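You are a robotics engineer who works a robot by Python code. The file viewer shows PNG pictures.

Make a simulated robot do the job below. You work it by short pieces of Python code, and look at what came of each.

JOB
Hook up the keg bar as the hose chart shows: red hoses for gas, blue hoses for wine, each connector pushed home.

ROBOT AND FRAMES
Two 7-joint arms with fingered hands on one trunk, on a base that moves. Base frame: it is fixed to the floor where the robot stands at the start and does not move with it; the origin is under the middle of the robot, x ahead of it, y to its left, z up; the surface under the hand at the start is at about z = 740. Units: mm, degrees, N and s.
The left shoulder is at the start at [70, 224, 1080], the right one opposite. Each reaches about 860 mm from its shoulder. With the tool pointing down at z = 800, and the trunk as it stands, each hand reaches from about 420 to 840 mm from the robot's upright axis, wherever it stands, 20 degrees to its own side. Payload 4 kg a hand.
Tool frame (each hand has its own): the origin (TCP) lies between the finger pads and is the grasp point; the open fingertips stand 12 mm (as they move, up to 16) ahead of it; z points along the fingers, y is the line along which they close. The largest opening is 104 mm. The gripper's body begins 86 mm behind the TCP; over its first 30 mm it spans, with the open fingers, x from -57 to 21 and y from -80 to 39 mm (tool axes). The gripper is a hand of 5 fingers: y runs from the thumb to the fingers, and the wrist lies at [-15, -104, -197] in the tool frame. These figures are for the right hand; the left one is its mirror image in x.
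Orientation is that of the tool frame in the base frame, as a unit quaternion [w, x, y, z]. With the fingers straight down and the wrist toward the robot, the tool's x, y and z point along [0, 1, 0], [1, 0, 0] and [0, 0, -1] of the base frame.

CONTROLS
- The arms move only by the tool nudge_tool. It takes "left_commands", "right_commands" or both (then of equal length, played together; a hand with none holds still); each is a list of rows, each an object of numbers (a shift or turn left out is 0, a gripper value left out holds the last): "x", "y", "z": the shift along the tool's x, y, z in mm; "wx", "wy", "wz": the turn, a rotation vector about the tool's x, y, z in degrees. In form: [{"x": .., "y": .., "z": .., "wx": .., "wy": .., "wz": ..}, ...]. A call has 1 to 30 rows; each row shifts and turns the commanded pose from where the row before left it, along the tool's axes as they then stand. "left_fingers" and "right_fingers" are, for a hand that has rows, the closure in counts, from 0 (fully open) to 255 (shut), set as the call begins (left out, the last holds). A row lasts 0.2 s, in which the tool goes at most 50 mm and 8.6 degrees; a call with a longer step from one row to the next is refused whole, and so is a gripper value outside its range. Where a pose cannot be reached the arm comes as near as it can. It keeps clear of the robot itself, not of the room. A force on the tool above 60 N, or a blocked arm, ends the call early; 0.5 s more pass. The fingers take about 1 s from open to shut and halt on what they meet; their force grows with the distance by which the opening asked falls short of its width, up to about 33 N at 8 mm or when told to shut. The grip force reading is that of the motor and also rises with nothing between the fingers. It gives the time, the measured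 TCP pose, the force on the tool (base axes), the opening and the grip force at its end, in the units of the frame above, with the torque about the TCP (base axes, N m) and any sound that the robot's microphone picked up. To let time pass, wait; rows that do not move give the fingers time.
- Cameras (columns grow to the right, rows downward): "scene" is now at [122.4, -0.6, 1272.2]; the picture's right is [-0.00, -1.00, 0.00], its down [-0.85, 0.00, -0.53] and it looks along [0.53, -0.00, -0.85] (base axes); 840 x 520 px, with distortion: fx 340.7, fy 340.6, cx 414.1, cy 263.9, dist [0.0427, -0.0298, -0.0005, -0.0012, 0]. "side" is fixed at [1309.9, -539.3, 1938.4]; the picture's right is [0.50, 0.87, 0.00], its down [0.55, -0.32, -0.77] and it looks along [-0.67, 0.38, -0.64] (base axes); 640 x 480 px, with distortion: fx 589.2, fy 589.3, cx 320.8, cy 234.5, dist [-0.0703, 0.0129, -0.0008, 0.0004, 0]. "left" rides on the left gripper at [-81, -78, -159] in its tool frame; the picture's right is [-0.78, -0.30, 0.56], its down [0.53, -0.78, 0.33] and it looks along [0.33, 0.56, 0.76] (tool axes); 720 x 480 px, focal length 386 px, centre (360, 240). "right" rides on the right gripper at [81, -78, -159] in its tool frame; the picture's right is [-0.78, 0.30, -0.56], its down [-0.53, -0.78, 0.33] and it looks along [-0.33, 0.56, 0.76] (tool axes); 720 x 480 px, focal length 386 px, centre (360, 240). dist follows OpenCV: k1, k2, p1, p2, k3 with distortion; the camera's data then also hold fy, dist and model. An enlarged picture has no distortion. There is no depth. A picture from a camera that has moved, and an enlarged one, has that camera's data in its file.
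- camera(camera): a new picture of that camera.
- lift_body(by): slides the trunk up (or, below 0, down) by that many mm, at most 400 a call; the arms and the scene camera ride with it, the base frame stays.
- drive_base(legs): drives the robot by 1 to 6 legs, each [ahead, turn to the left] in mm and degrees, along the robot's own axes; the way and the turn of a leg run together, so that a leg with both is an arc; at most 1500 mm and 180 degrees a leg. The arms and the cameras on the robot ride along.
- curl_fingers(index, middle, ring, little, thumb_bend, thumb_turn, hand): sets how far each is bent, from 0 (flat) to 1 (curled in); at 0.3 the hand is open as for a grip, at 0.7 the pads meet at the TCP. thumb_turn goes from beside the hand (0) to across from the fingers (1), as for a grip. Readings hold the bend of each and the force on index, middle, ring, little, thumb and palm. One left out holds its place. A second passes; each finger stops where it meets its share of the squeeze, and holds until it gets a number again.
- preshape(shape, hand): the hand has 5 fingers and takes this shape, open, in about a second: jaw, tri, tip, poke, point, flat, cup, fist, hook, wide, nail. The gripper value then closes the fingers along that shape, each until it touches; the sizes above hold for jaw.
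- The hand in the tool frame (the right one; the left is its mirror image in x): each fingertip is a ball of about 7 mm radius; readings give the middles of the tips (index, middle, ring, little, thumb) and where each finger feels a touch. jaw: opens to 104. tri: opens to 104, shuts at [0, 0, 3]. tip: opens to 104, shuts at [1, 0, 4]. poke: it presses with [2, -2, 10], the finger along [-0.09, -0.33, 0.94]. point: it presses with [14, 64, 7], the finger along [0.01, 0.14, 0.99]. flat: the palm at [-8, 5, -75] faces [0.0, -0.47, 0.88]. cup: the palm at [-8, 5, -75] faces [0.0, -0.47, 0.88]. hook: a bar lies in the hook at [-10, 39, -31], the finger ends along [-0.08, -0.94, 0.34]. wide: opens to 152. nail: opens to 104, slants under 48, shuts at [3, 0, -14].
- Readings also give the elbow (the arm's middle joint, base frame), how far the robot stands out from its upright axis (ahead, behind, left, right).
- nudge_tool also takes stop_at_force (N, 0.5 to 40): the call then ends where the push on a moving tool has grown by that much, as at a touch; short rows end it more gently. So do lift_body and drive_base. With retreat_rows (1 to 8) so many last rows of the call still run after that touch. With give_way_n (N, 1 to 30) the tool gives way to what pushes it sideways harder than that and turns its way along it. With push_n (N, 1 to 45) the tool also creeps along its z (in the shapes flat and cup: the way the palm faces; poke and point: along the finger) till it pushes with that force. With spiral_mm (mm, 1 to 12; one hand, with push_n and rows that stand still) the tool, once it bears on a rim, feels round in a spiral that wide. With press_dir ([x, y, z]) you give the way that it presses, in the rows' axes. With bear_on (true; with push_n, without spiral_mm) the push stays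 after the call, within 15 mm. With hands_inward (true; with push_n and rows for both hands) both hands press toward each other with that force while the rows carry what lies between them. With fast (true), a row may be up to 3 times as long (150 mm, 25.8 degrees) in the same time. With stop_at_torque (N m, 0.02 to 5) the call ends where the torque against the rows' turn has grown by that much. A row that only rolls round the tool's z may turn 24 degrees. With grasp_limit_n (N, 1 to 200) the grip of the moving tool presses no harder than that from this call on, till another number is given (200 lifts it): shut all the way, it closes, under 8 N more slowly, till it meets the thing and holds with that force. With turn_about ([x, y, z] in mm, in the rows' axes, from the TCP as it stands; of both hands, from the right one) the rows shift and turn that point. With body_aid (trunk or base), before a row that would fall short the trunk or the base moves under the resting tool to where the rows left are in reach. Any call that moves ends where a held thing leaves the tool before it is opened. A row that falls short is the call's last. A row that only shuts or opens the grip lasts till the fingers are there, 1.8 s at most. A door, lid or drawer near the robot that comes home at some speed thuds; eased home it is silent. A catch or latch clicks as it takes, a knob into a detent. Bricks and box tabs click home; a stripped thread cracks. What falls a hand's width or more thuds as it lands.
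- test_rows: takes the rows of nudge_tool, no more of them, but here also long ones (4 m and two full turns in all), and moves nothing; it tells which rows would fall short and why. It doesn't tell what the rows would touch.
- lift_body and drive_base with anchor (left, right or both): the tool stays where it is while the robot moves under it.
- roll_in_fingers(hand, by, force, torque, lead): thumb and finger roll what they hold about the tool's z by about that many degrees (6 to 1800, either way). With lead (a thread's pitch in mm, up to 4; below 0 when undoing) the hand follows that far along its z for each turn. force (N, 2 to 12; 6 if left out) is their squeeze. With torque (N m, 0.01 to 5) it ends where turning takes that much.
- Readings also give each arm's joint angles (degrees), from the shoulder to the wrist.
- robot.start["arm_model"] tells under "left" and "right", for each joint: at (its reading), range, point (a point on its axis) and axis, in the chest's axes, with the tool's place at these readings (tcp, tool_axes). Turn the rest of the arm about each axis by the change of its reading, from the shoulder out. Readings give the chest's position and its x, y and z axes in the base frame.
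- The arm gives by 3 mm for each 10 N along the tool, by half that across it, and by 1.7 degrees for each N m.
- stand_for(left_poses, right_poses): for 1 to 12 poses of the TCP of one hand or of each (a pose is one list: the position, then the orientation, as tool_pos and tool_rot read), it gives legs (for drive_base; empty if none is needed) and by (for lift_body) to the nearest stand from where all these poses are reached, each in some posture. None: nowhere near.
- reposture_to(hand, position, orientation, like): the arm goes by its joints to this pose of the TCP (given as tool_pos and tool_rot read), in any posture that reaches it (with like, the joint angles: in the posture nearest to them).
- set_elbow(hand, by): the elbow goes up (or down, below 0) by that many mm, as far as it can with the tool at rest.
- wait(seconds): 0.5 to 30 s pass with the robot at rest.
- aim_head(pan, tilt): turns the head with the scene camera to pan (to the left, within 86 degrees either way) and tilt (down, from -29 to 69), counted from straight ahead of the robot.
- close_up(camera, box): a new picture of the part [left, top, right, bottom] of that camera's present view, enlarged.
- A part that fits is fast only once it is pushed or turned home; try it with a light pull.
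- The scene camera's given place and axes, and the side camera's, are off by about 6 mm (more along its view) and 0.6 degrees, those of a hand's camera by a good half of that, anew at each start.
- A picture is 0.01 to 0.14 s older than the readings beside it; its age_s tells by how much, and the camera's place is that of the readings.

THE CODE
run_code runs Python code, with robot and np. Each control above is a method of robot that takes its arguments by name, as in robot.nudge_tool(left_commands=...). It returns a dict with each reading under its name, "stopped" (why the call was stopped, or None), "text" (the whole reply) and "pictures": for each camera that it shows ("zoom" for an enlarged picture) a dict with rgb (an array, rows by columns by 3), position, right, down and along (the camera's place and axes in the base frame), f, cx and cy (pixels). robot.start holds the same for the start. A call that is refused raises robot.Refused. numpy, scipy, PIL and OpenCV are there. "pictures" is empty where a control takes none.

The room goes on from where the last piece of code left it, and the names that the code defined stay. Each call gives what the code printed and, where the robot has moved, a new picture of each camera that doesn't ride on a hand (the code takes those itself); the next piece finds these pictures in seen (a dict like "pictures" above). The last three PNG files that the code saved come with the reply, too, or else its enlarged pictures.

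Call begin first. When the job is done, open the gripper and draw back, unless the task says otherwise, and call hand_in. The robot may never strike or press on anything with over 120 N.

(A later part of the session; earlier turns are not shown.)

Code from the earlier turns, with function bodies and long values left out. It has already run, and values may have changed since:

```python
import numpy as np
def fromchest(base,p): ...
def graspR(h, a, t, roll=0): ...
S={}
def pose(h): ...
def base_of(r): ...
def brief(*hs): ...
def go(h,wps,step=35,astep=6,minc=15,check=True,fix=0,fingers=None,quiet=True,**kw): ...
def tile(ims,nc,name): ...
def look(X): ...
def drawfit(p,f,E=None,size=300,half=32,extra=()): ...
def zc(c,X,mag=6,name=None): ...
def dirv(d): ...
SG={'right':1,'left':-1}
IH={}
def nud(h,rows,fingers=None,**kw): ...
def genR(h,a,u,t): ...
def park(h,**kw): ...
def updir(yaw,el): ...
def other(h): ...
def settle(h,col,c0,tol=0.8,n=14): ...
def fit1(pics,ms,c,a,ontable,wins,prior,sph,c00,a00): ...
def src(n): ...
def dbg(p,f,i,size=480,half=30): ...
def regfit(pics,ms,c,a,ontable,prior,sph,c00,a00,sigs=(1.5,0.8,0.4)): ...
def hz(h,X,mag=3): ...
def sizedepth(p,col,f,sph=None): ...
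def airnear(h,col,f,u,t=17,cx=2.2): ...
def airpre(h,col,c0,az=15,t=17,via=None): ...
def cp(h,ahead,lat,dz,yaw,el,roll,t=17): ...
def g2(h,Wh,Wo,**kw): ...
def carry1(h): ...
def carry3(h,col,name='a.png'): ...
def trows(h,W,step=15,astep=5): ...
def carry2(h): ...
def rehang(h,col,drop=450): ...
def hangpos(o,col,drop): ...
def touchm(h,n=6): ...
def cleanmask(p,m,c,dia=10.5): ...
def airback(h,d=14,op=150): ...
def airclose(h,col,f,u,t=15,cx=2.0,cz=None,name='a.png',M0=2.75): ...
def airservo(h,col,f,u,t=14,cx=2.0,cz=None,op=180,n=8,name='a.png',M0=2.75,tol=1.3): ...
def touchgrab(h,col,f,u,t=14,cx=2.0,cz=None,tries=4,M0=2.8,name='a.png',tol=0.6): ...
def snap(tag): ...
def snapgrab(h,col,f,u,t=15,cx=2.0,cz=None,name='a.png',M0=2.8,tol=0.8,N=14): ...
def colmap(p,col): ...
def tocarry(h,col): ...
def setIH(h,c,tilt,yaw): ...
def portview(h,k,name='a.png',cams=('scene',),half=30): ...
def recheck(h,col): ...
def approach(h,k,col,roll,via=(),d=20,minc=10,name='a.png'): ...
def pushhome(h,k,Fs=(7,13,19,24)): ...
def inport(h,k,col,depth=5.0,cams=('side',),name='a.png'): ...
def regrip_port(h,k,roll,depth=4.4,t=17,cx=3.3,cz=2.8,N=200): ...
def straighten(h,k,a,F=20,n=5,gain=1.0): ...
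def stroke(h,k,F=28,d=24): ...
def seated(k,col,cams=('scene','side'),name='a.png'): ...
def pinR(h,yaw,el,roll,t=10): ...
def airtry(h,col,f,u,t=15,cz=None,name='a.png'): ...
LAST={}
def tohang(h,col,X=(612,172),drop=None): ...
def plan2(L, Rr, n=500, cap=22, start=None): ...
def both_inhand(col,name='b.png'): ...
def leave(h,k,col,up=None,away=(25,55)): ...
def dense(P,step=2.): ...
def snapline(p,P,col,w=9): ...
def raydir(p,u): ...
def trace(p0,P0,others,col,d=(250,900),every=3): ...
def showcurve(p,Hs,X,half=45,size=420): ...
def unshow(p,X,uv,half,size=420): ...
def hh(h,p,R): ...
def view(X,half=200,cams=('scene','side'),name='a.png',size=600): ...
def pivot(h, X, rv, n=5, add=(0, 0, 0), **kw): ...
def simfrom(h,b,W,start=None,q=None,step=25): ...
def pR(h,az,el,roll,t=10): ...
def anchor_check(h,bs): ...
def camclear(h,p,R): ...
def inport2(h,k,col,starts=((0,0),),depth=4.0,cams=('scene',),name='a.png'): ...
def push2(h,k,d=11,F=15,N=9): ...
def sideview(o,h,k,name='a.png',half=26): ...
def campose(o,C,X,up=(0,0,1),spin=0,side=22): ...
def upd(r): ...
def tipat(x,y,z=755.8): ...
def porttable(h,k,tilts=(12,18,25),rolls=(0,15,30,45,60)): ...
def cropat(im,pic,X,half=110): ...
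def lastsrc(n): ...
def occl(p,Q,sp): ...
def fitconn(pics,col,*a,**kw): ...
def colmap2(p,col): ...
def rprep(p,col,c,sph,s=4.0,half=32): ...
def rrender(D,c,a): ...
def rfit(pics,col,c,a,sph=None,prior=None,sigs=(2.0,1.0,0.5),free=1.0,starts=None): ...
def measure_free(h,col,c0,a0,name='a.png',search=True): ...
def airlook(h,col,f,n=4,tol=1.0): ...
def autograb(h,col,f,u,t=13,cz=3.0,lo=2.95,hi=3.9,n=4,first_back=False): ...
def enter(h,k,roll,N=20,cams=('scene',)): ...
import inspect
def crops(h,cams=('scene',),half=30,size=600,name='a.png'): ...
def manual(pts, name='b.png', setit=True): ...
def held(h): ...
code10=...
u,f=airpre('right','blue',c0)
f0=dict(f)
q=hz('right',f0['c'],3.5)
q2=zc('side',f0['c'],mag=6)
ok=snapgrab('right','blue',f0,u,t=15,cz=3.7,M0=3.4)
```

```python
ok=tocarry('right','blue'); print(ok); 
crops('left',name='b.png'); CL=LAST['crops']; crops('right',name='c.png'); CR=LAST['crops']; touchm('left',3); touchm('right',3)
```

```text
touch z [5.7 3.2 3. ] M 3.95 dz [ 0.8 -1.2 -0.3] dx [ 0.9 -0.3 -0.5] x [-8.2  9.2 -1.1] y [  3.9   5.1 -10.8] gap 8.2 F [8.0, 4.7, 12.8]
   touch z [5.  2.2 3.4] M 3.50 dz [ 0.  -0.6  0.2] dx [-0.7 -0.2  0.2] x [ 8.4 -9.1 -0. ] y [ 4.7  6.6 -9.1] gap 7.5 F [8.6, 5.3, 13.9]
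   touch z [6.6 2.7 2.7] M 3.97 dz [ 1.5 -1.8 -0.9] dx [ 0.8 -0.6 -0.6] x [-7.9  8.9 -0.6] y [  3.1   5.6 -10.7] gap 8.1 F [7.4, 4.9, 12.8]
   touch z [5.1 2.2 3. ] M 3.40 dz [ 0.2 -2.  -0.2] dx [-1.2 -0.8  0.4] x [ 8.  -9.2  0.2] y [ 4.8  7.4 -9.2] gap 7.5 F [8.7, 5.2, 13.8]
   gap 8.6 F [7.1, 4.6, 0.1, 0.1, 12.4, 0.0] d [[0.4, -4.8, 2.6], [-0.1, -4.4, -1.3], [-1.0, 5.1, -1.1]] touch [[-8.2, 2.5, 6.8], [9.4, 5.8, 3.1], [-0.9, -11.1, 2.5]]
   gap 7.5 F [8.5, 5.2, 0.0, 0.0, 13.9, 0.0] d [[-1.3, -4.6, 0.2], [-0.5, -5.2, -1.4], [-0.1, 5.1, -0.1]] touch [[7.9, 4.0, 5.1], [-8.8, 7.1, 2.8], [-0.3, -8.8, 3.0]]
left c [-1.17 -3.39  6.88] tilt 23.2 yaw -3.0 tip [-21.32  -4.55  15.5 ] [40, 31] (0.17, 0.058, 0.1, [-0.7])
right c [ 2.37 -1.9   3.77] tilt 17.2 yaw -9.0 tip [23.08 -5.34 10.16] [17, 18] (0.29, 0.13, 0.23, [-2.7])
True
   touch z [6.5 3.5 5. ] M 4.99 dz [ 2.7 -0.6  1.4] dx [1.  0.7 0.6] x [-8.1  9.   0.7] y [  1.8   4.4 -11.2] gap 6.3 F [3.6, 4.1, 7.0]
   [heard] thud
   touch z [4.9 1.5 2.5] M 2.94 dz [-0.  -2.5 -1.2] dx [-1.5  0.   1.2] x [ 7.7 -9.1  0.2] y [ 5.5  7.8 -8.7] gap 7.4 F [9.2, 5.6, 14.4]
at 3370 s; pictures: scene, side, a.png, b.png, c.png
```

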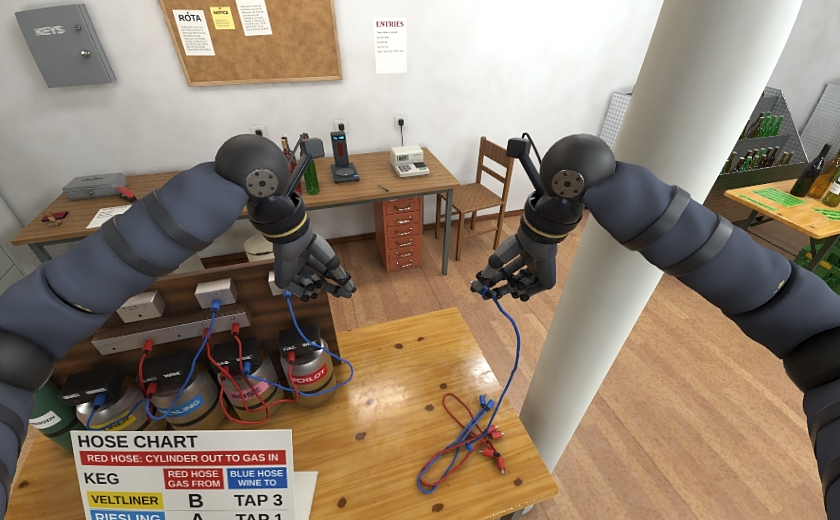

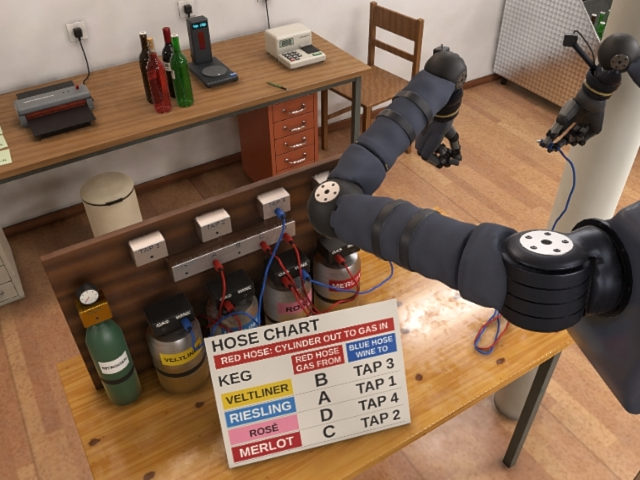

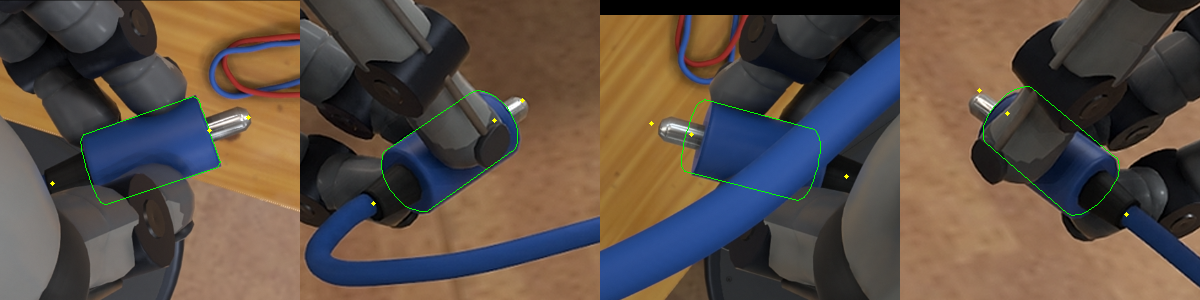

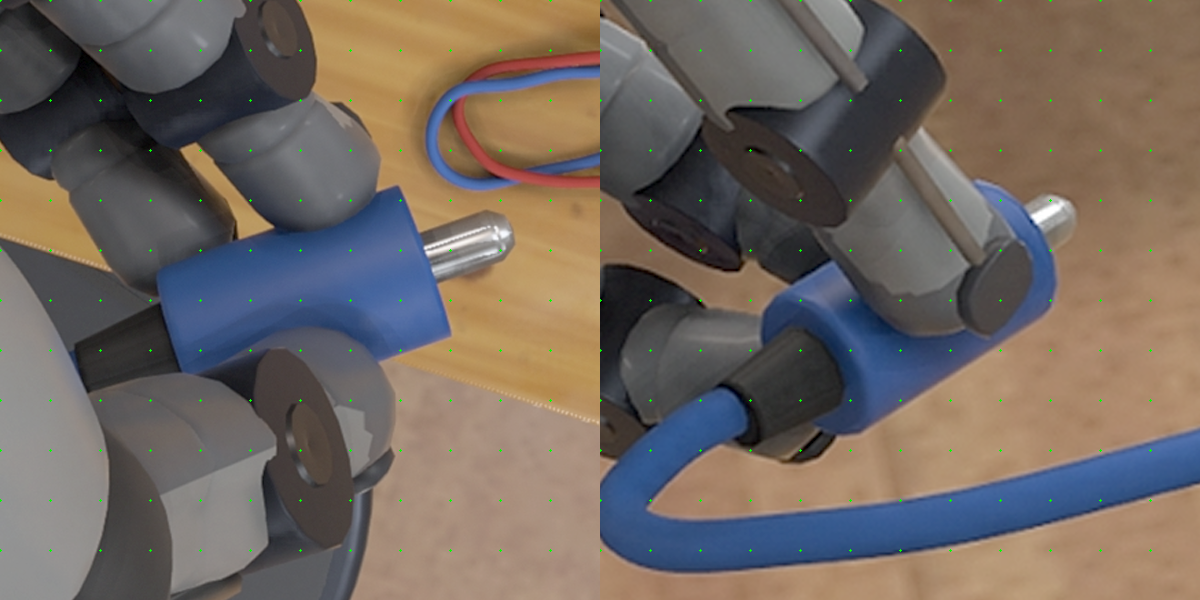

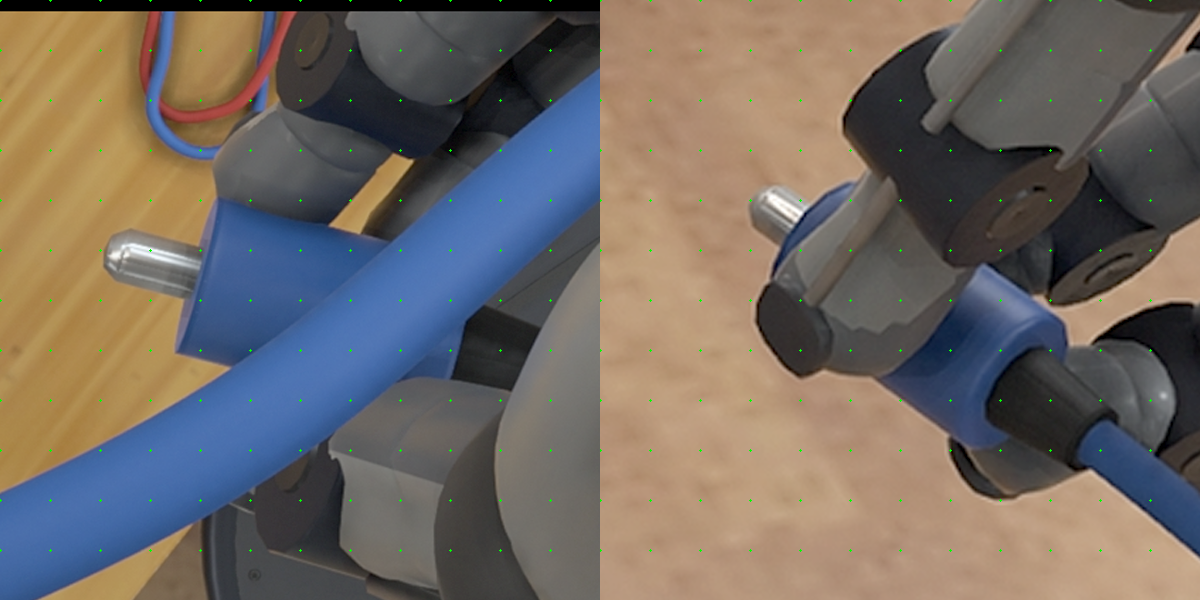

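```python
nud('right',[{}]*2,255,grasp_limit_n=9); touchm('right',2)
hd=base_of(S)[2]
pr,Rr=pose('right')
r=g2('right',[(pr+[0,0,130],graspR('right',updir(hd+SG['right']*50,20),17,SG['right']*30)),(np.array([612,200,1590]),graspR('right',updir(hd+SG['right']*90,42),17,SG['right']*10))],[park('left',lat=260),None],step=14,astep=4); touchm('right',2); print(S['right_force'])
upd(robot.wait(seconds=2))
c0=hangpos('right','blue',560); print(c0)
```

```text
touch z [5.3 0.6 3.8] M 3.23 dz [-0.2 -3.9  0.7] dx [-1.4  0.3  1.6] x [ 8.6 -8.   0.9] y [ 5.2  7.  -9.2] gap 7.3 F [6.8, 3.4, 9.8]
   touch z [4.4 1.  3. ] M 2.83 dz [-1.1 -3.4 -0.1] dx [-0.6  0.4  1.6] x [ 9.3 -7.9  1. ] y [  5.4   7.2 -10.5] gap 7.2 F [7.0, 3.3, 9.6]
[0.9, -0.4, -0.9]
guess [ 612.    228.84 1030.4 ] blobs [array([ 595.,  251., 1030.]), array([ 672.,  403., 1030.]), array([ 684.,  414., 1030.]), array([ 713.,   32., 1030.])]
[ 594.98  250.57 1030.4 ]
at 3388 s; pictures: scene, side, 4974_zoom.png
```

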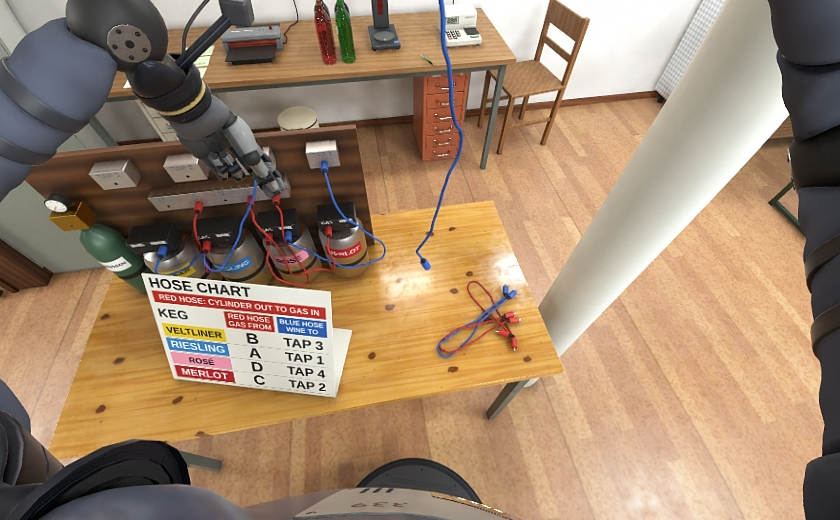

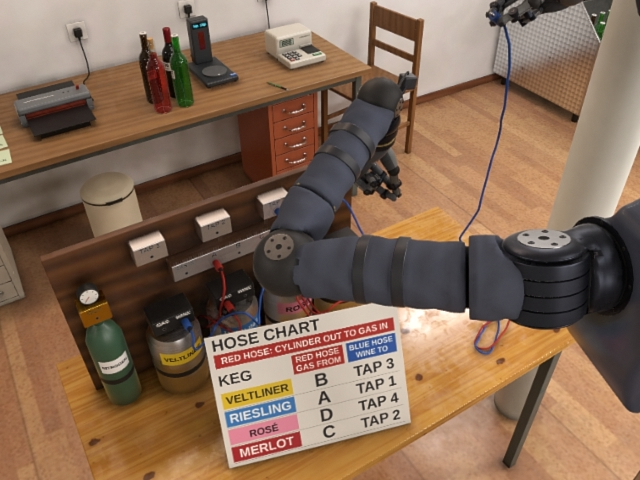

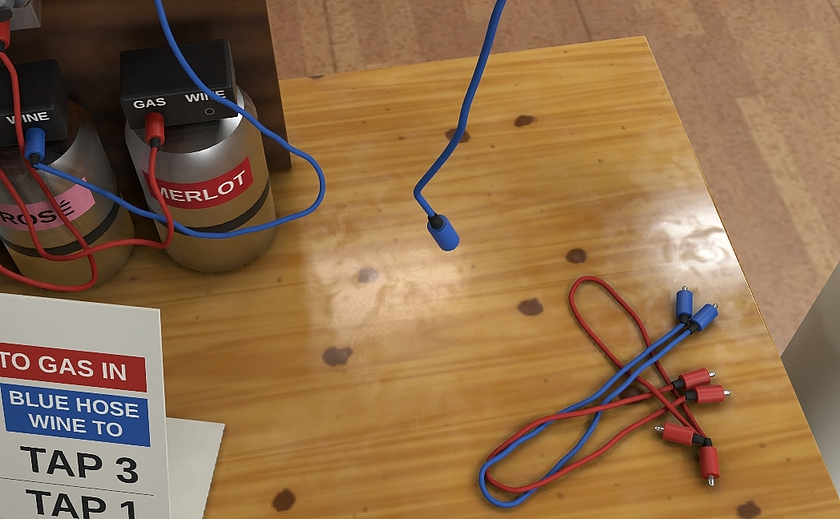

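```python
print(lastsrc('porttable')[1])
for h,k in (('left','T1'),('right','RiW')):
    print(h,k); keep=IH.get(h); porttable(h,k,(0,5,10,15),(25,35,40,45,55)); 
    if keep is not None: IH[h]=keep
```

```text
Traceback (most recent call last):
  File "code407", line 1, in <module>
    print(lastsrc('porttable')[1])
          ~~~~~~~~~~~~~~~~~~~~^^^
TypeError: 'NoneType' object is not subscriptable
at 3388 s; pictures: none, as the robot has not moved
```

```python
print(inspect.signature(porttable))
keepIH=dict(IH)
for h,k in (('left','T1'),('right','RiW')):
    print(h,k); porttable(h,k,(0,5,10,15),(25,35,40,45,55))
IH.update(keepIH)
```

```text
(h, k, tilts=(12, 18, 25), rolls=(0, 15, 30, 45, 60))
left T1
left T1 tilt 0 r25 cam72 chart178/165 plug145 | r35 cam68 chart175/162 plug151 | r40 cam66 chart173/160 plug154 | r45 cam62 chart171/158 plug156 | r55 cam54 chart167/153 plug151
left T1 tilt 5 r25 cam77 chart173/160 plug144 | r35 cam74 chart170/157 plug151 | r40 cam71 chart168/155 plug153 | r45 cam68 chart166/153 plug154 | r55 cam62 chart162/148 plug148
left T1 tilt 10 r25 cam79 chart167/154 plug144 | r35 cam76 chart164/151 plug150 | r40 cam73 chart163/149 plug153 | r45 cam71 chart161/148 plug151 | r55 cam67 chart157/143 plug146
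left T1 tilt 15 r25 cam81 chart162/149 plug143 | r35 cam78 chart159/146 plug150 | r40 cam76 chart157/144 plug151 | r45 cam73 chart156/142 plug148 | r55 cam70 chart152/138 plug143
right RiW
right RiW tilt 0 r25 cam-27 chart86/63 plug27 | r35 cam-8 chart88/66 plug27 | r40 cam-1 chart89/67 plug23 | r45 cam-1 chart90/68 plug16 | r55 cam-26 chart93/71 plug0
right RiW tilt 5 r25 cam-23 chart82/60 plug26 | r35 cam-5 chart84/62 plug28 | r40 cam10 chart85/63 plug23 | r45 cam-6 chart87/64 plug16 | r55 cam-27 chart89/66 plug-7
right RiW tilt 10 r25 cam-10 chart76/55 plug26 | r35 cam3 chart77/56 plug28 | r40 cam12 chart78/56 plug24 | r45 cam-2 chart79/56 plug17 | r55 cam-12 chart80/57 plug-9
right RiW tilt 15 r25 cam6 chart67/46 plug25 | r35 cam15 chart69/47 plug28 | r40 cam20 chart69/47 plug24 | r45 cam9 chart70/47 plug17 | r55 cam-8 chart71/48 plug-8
at 3388 s; pictures: none, as the robot has not moved
```

```python
u,f=airpre('left','blue',c0,t=10); tile(f['ims'],2,'a.png'); brief('left'); touchm('right',2)
```

```text
settled after 2
free [ 602.92  260.06 1032.57] [ 0.04  0.39 -0.92] [100, 98] (12.0, 0.1, 0, [0.3])
t 3400.3 stopped None base [1126.8  145.9  164.7 1433.6]
  left [668.8023638589426, 228.4707943519184, 1035.8186395516796] [-0.6424790653139697, 0.001587977623318195, 0.7663011021115467, 0.0008659462943129023] F [0.2, 0.0, -0.5] gap 42.8 grip 0.1 q [56.0, 24.0, -126.0, 107.0, -46.0, -83.0, 35.0]
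   touch z [4.4 1.2 2.9] M 2.85 dz [-0.6 -3.  -0.2] dx [-0.2  1.2  1.2] x [ 7.8 -7.6  1.2] y [ 4.8  8.  -9.4] gap 6.5 F [7.2, 2.9, 9.4]
at 3401 s; pictures: scene, side, a.png
```

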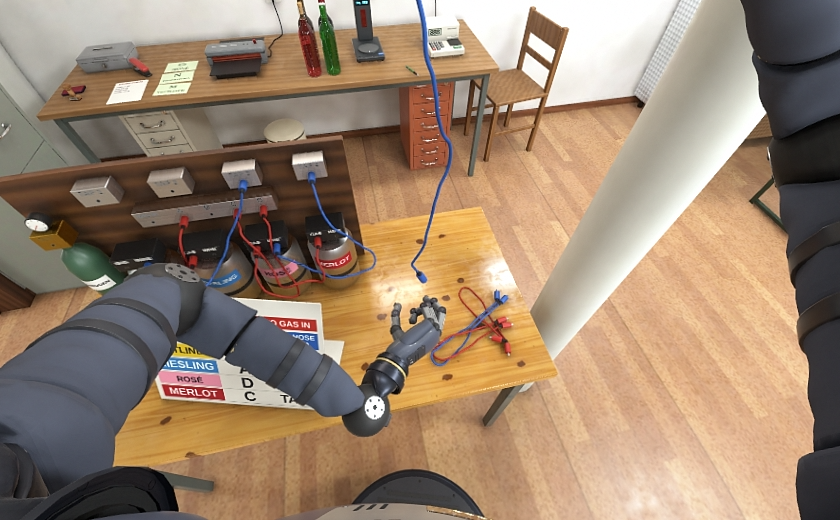

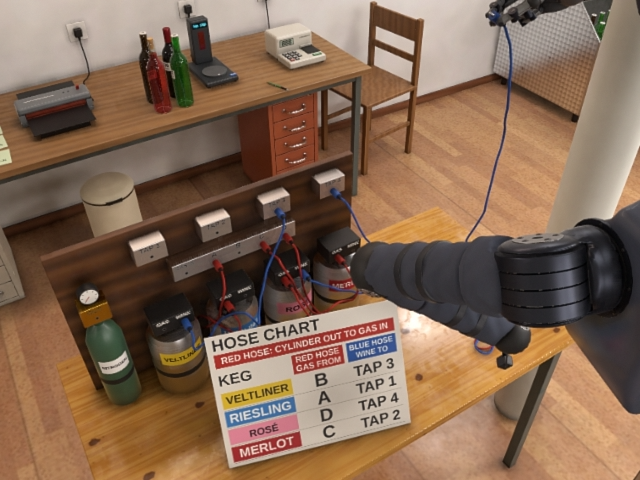

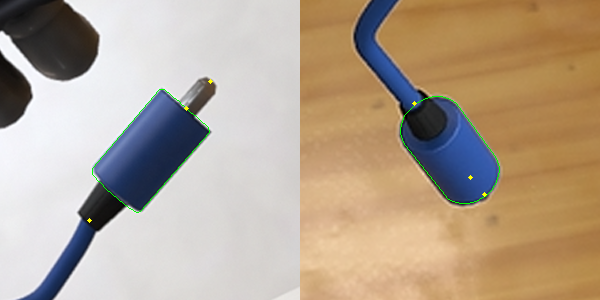

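```python
ok=autograb('left','blue',f,u,t=3,cz=3.5,n=2,lo=2.85,hi=3.45); print(ok); nud('left',[{}]*2,255,grasp_limit_n=10); brief('left'); touchm('left',5); touchm('right',2)
```

```text
free [ 603.2   259.19 1032.63] [ 0.06  0.37 -0.93] [100, 72] (8.6, 0.1, 0, [-0.4])
free [ 603.13  259.22 1032.63] [ 0.06  0.38 -0.93] [99, 73] (8.2, 0.1, 0, [-0.4])
   touch z [4.  3.9 2.8] M 3.55 dz [ 0.4  0.3 -0.5] dx [-0.4  0.4 -0.5] x [-8.   9.2 -0.3] y [ 6.9  6.1 -8.8] gap 9.1 F [6.9, 7.3, 14.1]
   touch z [4.1 4.4 2.8] M 3.76 dz [ 0.7  0.8 -0.5] dx [0.2 0.2 0.4] x [-8.7  9.   0.6] y [ 7.   5.9 -8.8] gap 8.2 F [6.4, 7.7, 14.2]
try 0 cz 3.5 M 3.76
free [ 602.99  258.07 1031.98] [ 0.02  0.38 -0.92] [100, 94] (12.4, 0.1, 0, [-0.3])
free [ 603.31  257.7  1031.83] [ 0.04  0.37 -0.93] [100, 76] (6.0, 0.1, 0, [-0.6])
free [ 603.26  257.69 1031.85] [ 0.04  0.37 -0.93] [100, 78] (7.9, 0.1, 0, [-0.7])
   touch z [2.9 2.8 3.1] M 2.93 dz [-0.7 -1.5  0.2] dx [-0.4 -0.1  0.1] x [-9.3  9.2  0. ] y [  4.1   3.9 -11.1] gap 10.1 F [6.9, 5.8, 12.8]
   touch z [3.2 2.7 2.9] M 2.97 dz [-0.4 -1.6  0. ] dx [-0.1 -0.1  0.2] x [-9.   9.2  0.1] y [  4.    3.9 -11. ] gap 10.1 F [6.9, 5.9, 12.9]
try 1 cz 3.28 M 2.97
True
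t 3436.9 stopped None base [1126.8  145.9  164.7 1433.6]
  left [606.1, 258.3, 1034.8] [-0.66, -0.128, 0.727, 0.142] F [-0.5, -1.1, -0.2] gap 10.5 grip 10.4 q [53.0, 19.0, -122.0, 86.0, -61.0, -82.0, 62.0]
   touch z [4.1 2.9 3.1] M 3.34 dz [ 0.3 -0.6  0.8] dx [-0.1 -0.1  0.1] x [-8.  8. -0.] y [  3.9   4.  -10.7] gap 9.9 F [4.6, 4.6, 9.1]
   touch z [5.2 1.  2.9] M 3.03 dz [ 0.1 -3.5 -0.1] dx [-0.3  0.5  1.4] x [ 9.4 -8.   1.2] y [ 5.   7.4 -9.9] gap 8.8 F [7.2, 2.4, 9.8]
at 3439 s; pictures: scene, side, b.png, a.png
```

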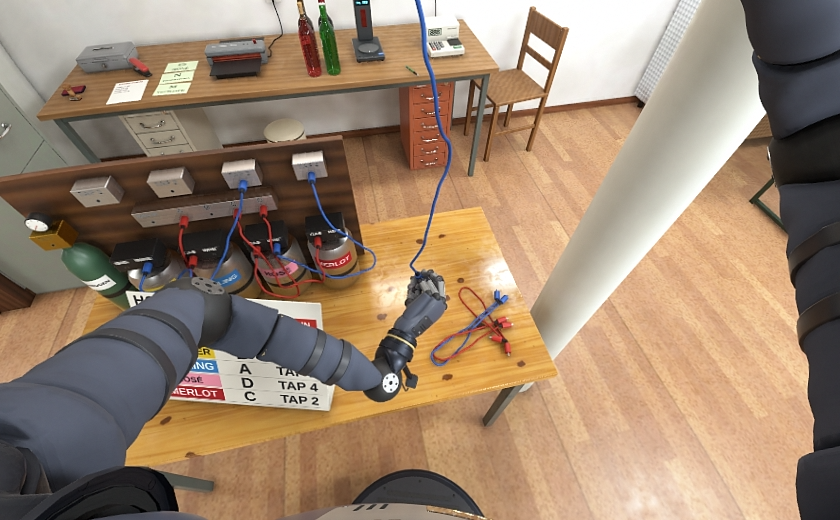

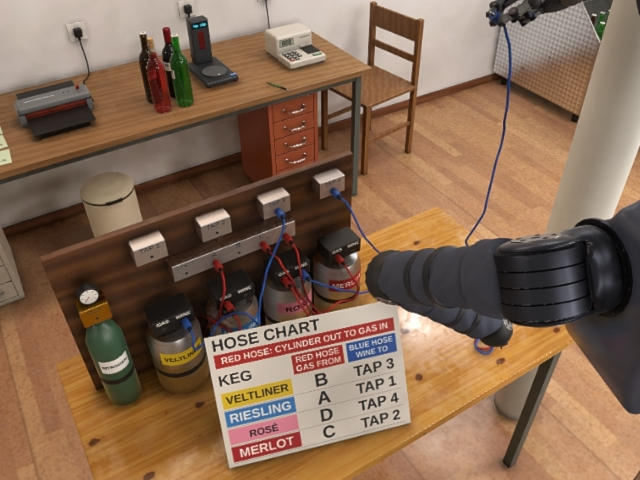

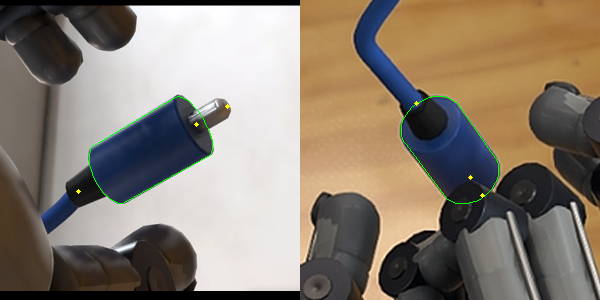

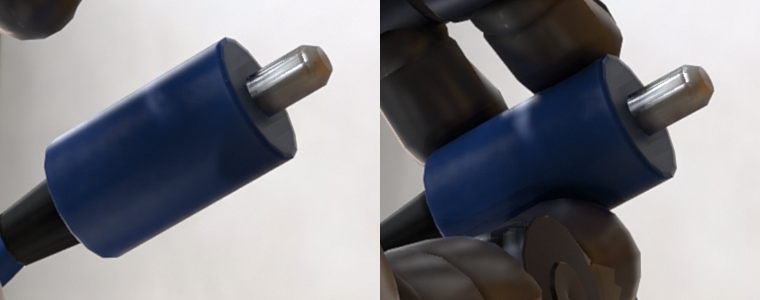

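```python
code_='''
def swap(h,col,X=(612,185),up=110,drop=None):
    # h: the hand that has just taken the lower end; it goes to the top, the other one comes down with its end
    o=other(h); b=base_of(S); hd=b[2]; ph,Rh=pose(h); top=1470 if col=='red' else 1590; drop=drop or (440 if col=='red' else 552)
    u=dirv(hd-SG[o]*15); Rtd=genR(o,[0,0,-1],u,10); Rh2=genR(h,[0,0,-1],dirv(hd-SG[h]*15),10); Rtop=graspR(h,updir(hd+SG[h]*90,42),10,SG[h]*10)
    pt=np.array([X[0],X[1],top])+dirv(hd+SG[h]*90)*18
    stages=[([(fromchest(b,[530,-SG[h]*20,0])*[1,1,0]+[0,0,ph[2]+40],Rh),(fromchest(b,[500,-SG[h]*50,-270+up*0.6]),Rh2)],[cp(o,600,80,top-b[3]-60,60,30,25),cp(o,635,135,-200+up*1.4,35,10,35)]),
            ([cp(h,560,110,-230+up,70,0,0),cp(h,540,110,-120+up,35,0,40)],[cp(o,630,125,-265+up*1.3,35,0,35),cp(o,560,120,-200+up,30,0,40)]),
            ([cp(h,630,105,-225+up*1.6,35,0,35),cp(h,635,125,-200+up*1.6,35,10,35)],[cp(o,560,120,-230+up*0.6,70,0,0),(fromchest(b,[500,-SG[o]*60,-270+up*0.3]),Rtd)]),
            ([cp(h,600,80,top-b[3]-85,60,30,25),(pt,Rtop)],[(fromchest(b,[530,-SG[o]*20,0])*[1,1,0]+[0,0,top-drop+50],Rtd),(np.array([X[0],X[1],top-drop+8]),Rtd)])]
    for i,(Wh,Wo) in enumerate(stages):
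        r=g2(h,Wh,Wo,minc=25,step=20,astep=6); print(i,S[h+'_finger forces'],S[o+'_finger forces'],S[h+'_force'],S[o+'_force'])
        if r['stopped'] or not held(h) or np.linalg.norm(S[h+'_force'])>2.8: print('PROBLEM at',i); return None
    look(pose(o)[0]+[0,0,100]); return u
'''
code10+=code_; exec(code_)
u=swap('left','blue'); touchm('left',3); touchm('right',1)
```

```text
0 [4.5, 4.4, 0.0, 0.0, 9.0, 0.1] [7.5, 2.5, 0.0, 0.0, 9.8, 0.0] [0.9, -0.4, -0.7] [-0.1, -0.4, 0.1]
1 [4.4, 4.3, 0.1, 0.1, 8.9, 0.1] [7.1, 2.7, 0.0, 0.0, 9.3, 0.0] [0.0, 0.4, 0.5] [0.0, 0.5, -0.9]
2 [4.6, 4.2, 0.1, 0.1, 8.9, 0.1] [7.2, 2.6, 0.1, 0.0, 9.5, 0.0] [0.0, -0.8, -0.8] [-0.2, -0.6, -0.4]
3 [4.4, 4.6, 0.0, 0.0, 8.8, 0.0] [7.3, 2.1, 0.0, 0.0, 9.6, 0.0] [-0.2, -0.1, -1.3] [-0.8, 0.6, 0.0]
   touch z [2.9 3.1 3. ] M 2.98 dz [ 0.7 -1.4  0.7] dx [ 0.5 -0.4  0.2] x [-8.7  9.   0.1] y [  4.2   4.2 -10.6] gap 11.4 F [4.4, 4.5, 8.7]
   touch z [4.9 1.  3.5] M 3.13 dz [-0.1 -1.3  0.6] dx [0.2 1.1 1.5] x [ 8.1 -8.1  1.4] y [ 5.3  7.4 -9.7] gap 7.7 F [7.6, 2.5, 10.1]
at 3466 s; pictures: scene, side
```

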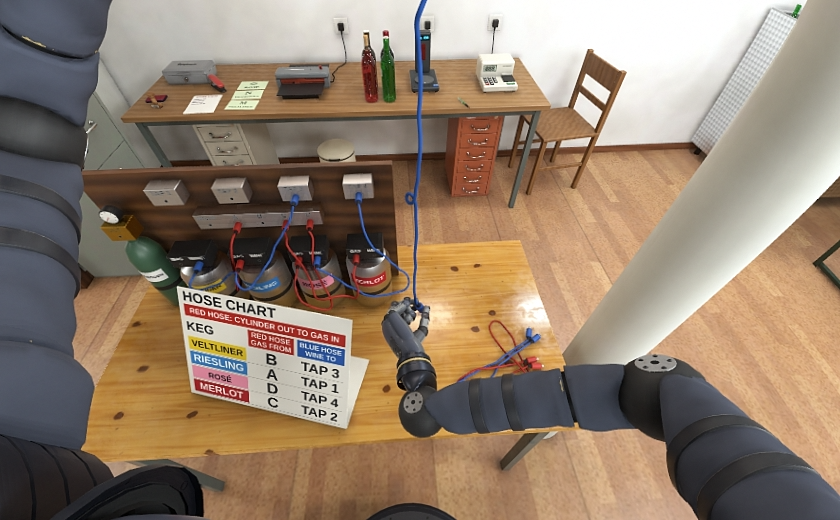

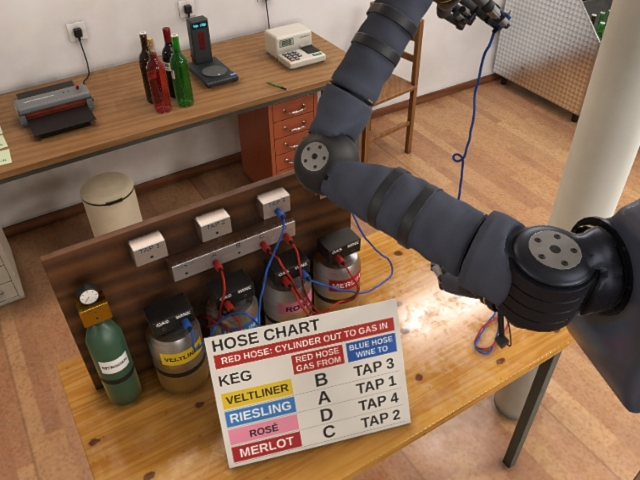

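```python
pr,Rr=pose('right')
airback('right',55); upd(robot.wait(seconds=3)); touchm('left',2); view([605,185,1200],half=250)
```

```text
touch z [3.2 2.6 3.4] M 3.08 dz [ 1.  -1.8  0.3] dx [-0.1 -0.7  0.2] x [-9.2  8.8  0. ] y [  3.6   4.4 -11. ] gap 11.4 F [4.3, 4.6, 9.0]
at 3475 s; pictures: scene, side, a.png
```

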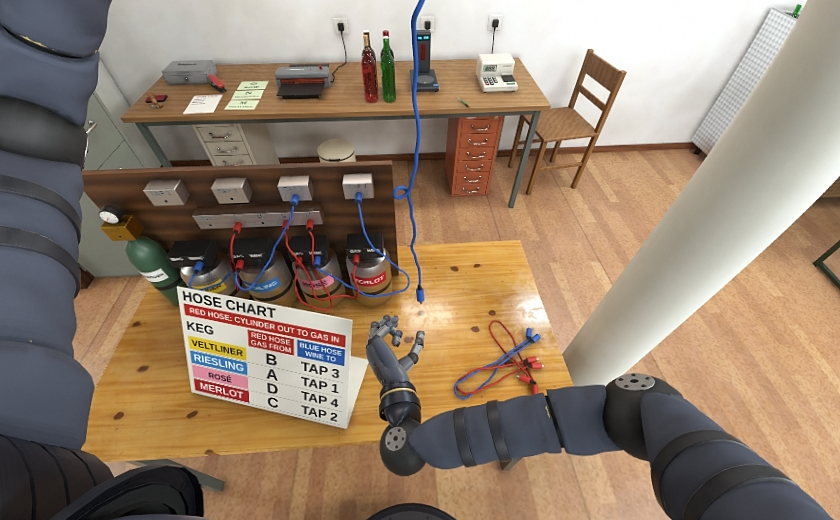

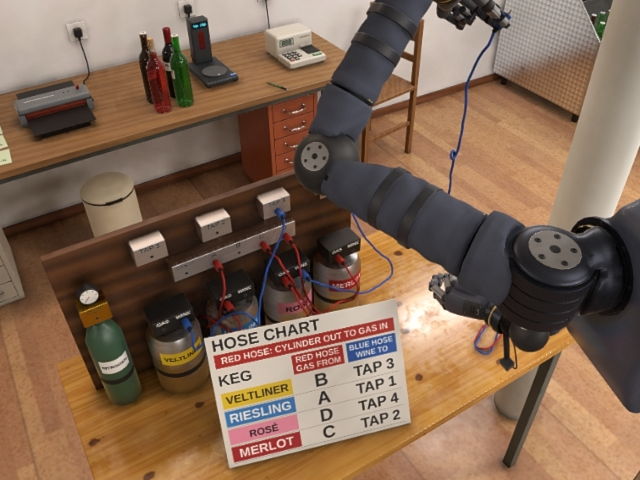

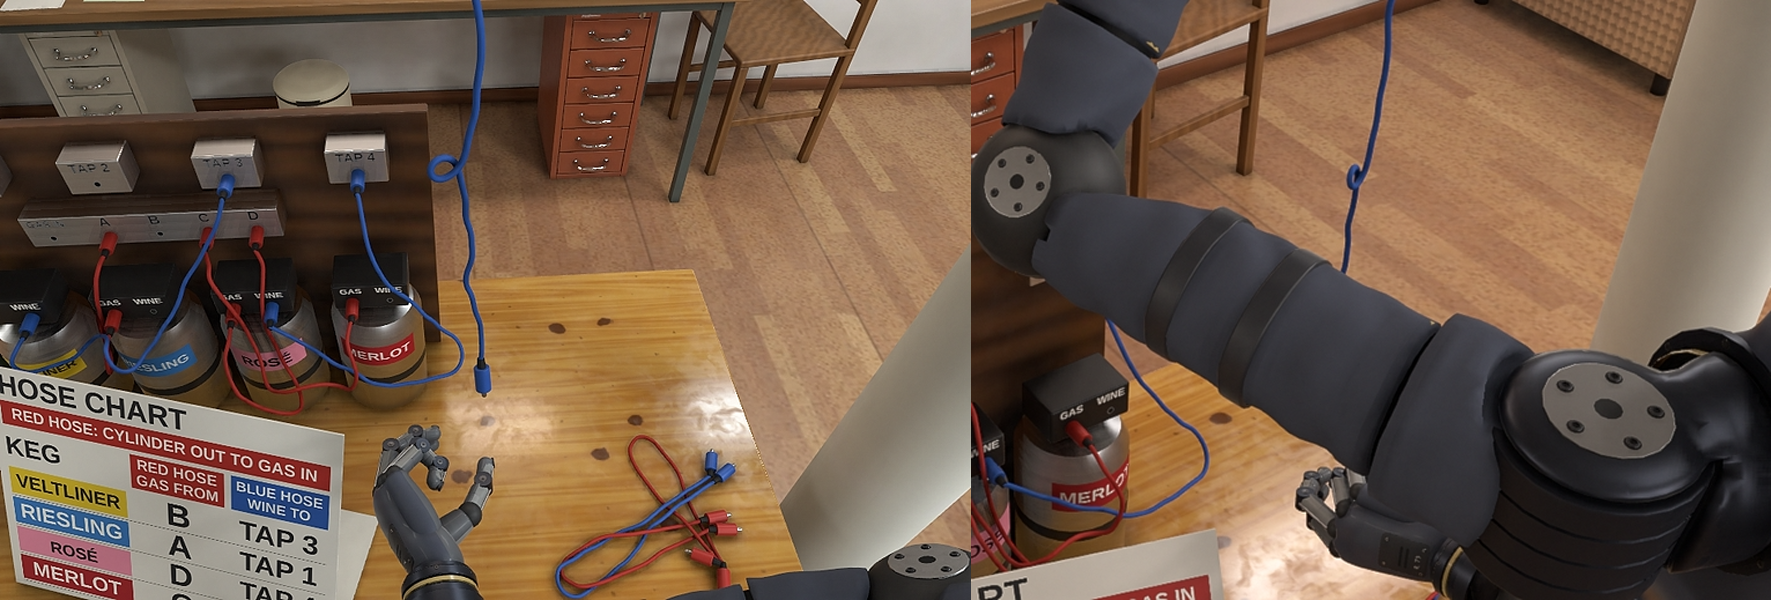

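```python
c0=hangpos('left','blue',530); print(c0)
R=genR('right',[0,0,-1],u,10)
go('right',[(c0-u*65-R[:,1]*20+[0,0,5],R)],minc=20); look(c0); settle('right','blue',c0)
f=measure_free('right','blue',c0,[0,0,-1],name='a.png')
```

```text
guess [ 606.77  174.07 1059.8 ] blobs [array([ 593.,  188., 1060.]), array([ 729.,   36., 1060.]), array([ 687.,  389., 1060.]), array([ 711.,  -34., 1060.])]
[ 593.46  188.35 1059.8 ]
settled after 2
free [ 592.74  189.41 1062.17] [ 0.4   0.08 -0.91] [100, 98] (8.5, 0.1, 0, [1.3])
at 3480 s; pictures: scene, side, a.png
```

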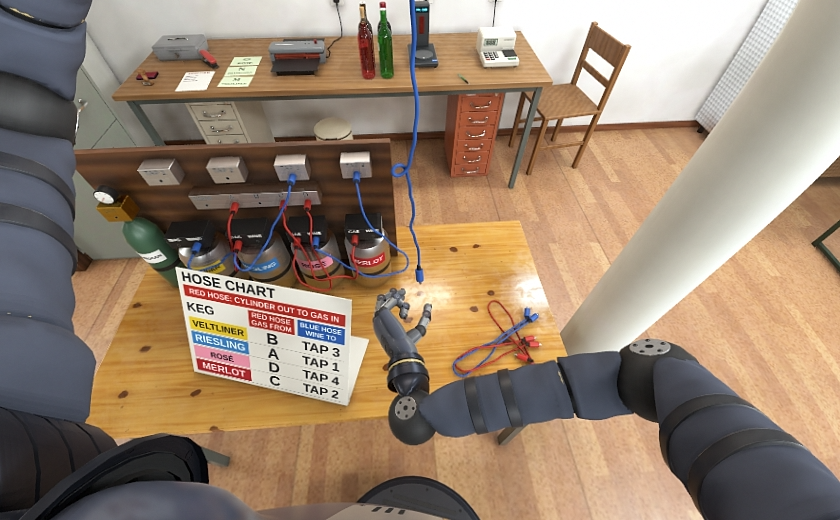

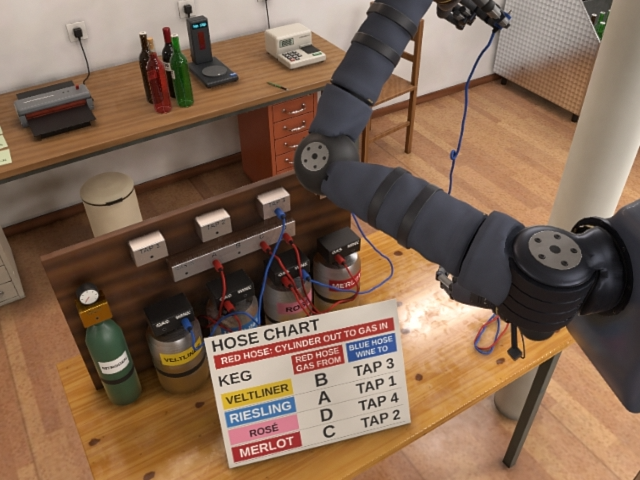

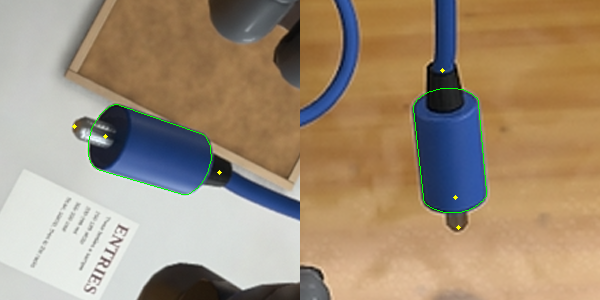

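```python
f0=dict(f)
ok=autograb('right','blue',f,u,t=6,cz=3.3,n=1,lo=2.85,hi=3.5)
if not LAST['g']['ok']: ok=snapgrab('right','blue',f0,u,t=6,cz=3.3,M0=3.1)
print(ok); nud('right',[{}]*2,255,grasp_limit_n=10); touchm('right',6); touchm('left',2)
```

```text
free [ 593.53  188.   1063.3 ] [ 0.39  0.08 -0.92] [99, 99] (5.3, 0.1, 0, [-0.1])
free [ 593.59  187.99 1063.36] [ 0.39  0.08 -0.92] [100, 99] (4.9, 0.1, 0, [-0.1])
   touch z [4.8 4.8 4.3] M 4.67 dz [0.8 0.1 1.1] dx [-0.2  0.2 -0.5] x [ 8.5 -9.  -0.3] y [  4.6   4.1 -10.9] gap 8.4 F [5.6, 6.0, 12.8]
   touch z [4.8 5.2 4. ] M 4.67 dz [0.5 0.5 0.4] dx [-0.2  0.1  0.3] x [ 8.9 -9.1  0.2] y [  4.3   4.  -10.9] gap 8.4 F [5.5, 6.1, 12.7]
try 0 cz 3.3 M 4.67
False
   touch z [6.1 5.2 4.2] M 5.18 dz [2.1 2.5 0.5] dx [-0.5  0.5 -0.1] x [ 8.9 -8.   0.3] y [  3.8   4.3 -11.1] gap 8.7 F [3.7, 5.0, 9.4]
   touch z [2.9 3.  3. ] M 2.97 dz [ 0.7 -1.5 -0.1] dx [-0.  -0.3 -0.4] x [-9.2  9.1 -0.4] y [  4.4   3.9 -11. ] gap 11.4 F [4.6, 4.3, 8.8]
at 3499 s; pictures: scene, side, b.png, a.png
```

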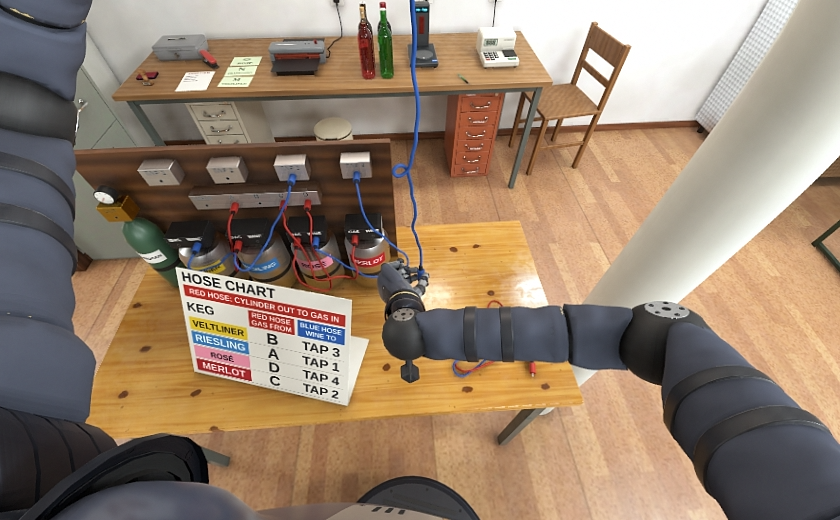

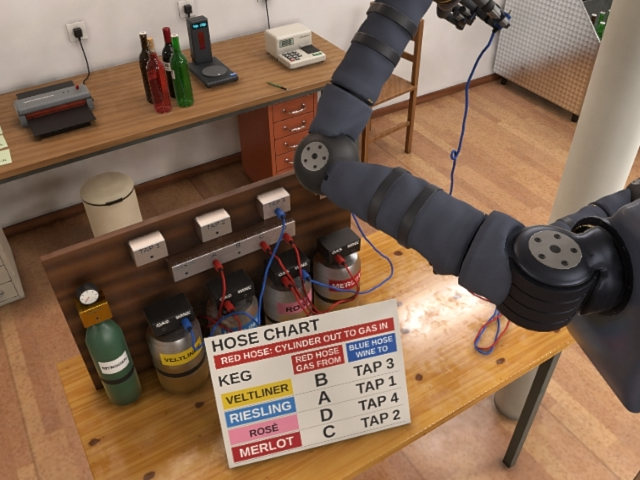

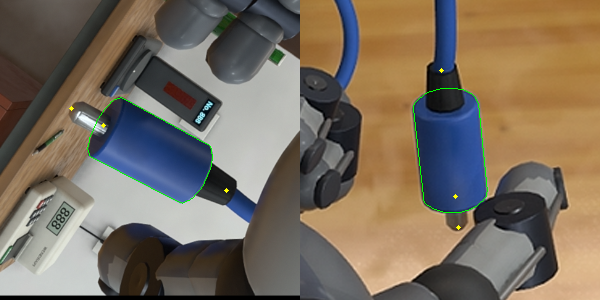

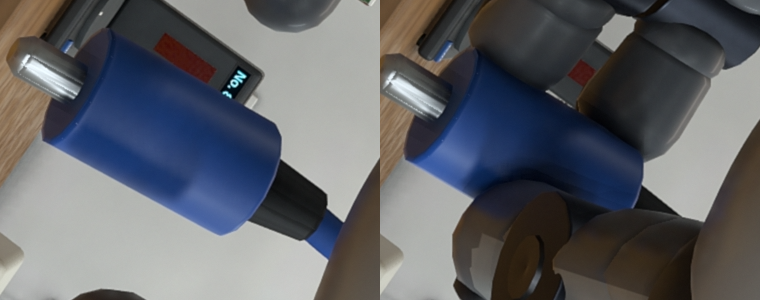

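```python
ok=autograb('right','blue',LAST['g'],u,t=8,cz=2.0,n=2,lo=2.85,hi=3.5,first_back=True)
print(ok); nud('right',[{}]*2,255,grasp_limit_n=10); touchm('right',6); touchm('left',2)
```

```text
free [ 594.19  189.29 1063.72] [ 0.4   0.08 -0.91] [100, 96] (4.6, 0.1, 0, [0.4])
free [ 593.51  189.49 1062.55] [ 0.4   0.08 -0.91] [100, 97] (4.8, 0.1, 0, [0.6])
free [ 593.55  189.47 1062.57] [ 0.39  0.08 -0.92] [100, 97] (4.7, 0.1, 0, [0.6])
   touch z [4.  3.3 3.9] M 3.71 dz [-0.7 -1.1  1. ] dx [-0.5 -0.1  0.2] x [ 9.1 -9.4  0.1] y [  3.9   5.5 -10.5] gap 6.2 F [8.7, 5.8, 14.4]
   touch z [4.1 3.  4.1] M 3.72 dz [-0.2 -1.4  0.9] dx [-0.9 -0.6  0. ] x [ 8.7 -9.9  0. ] y [  3.9   5.4 -10.7] gap 6.3 F [8.8, 5.4, 14.2]
try 0 cz 2.0 M 3.72
free [ 595.34  186.54 1063.02] [ 0.4   0.07 -0.91] [100, 98] (6.2, 0.1, 0, [0.9])
free [ 595.22  185.38 1062.93] [ 0.4   0.07 -0.91] [100, 98] (4.8, 0.1, 0, [-0.3])
free [ 595.26  185.39 1062.99] [ 0.4   0.07 -0.91] [100, 99] (4.9, 0.1, 0, [-0.3])
   touch z [3.5 3.8 2.9] M 3.41 dz [-0.5 -0.7 -0.4] dx [ 0.  -0.5  0.2] x [ 9.2 -7.9 -0.1] y [ 7.2  5.9 -9.1] gap 8.3 F [5.9, 8.5, 14.5]
   touch z [2.7 4.2 3.2] M 3.38 dz [-1.3 -0.3 -0.1] dx [-0.3 -0.7  0.3] x [ 8.9 -8.1  0. ] y [ 7.1  6.1 -9.1] gap 8.3 F [5.8, 8.6, 14.7]
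try 1 cz 1.81 M 3.38
True
   touch z [2.8 4.1 2.9] M 3.26 dz [-1.2 -0.9 -0. ] dx [-0.1  0.4  0.3] x [ 9.1 -8.8  0.8] y [ 7.   4.9 -8.6] gap 8.2 F [4.4, 6.4, 10.9]
   touch z [2.4 4.  3. ] M 3.17 dz [-0.5  0.   0.2] dx [0.3 0.1 0.4] x [-8.6  8.8 -0.2] y [  4.4   4.  -10.9] gap 10.4 F [4.1, 4.3, 8.3]
at 3543 s; pictures: scene, side, b.png, a.png
```

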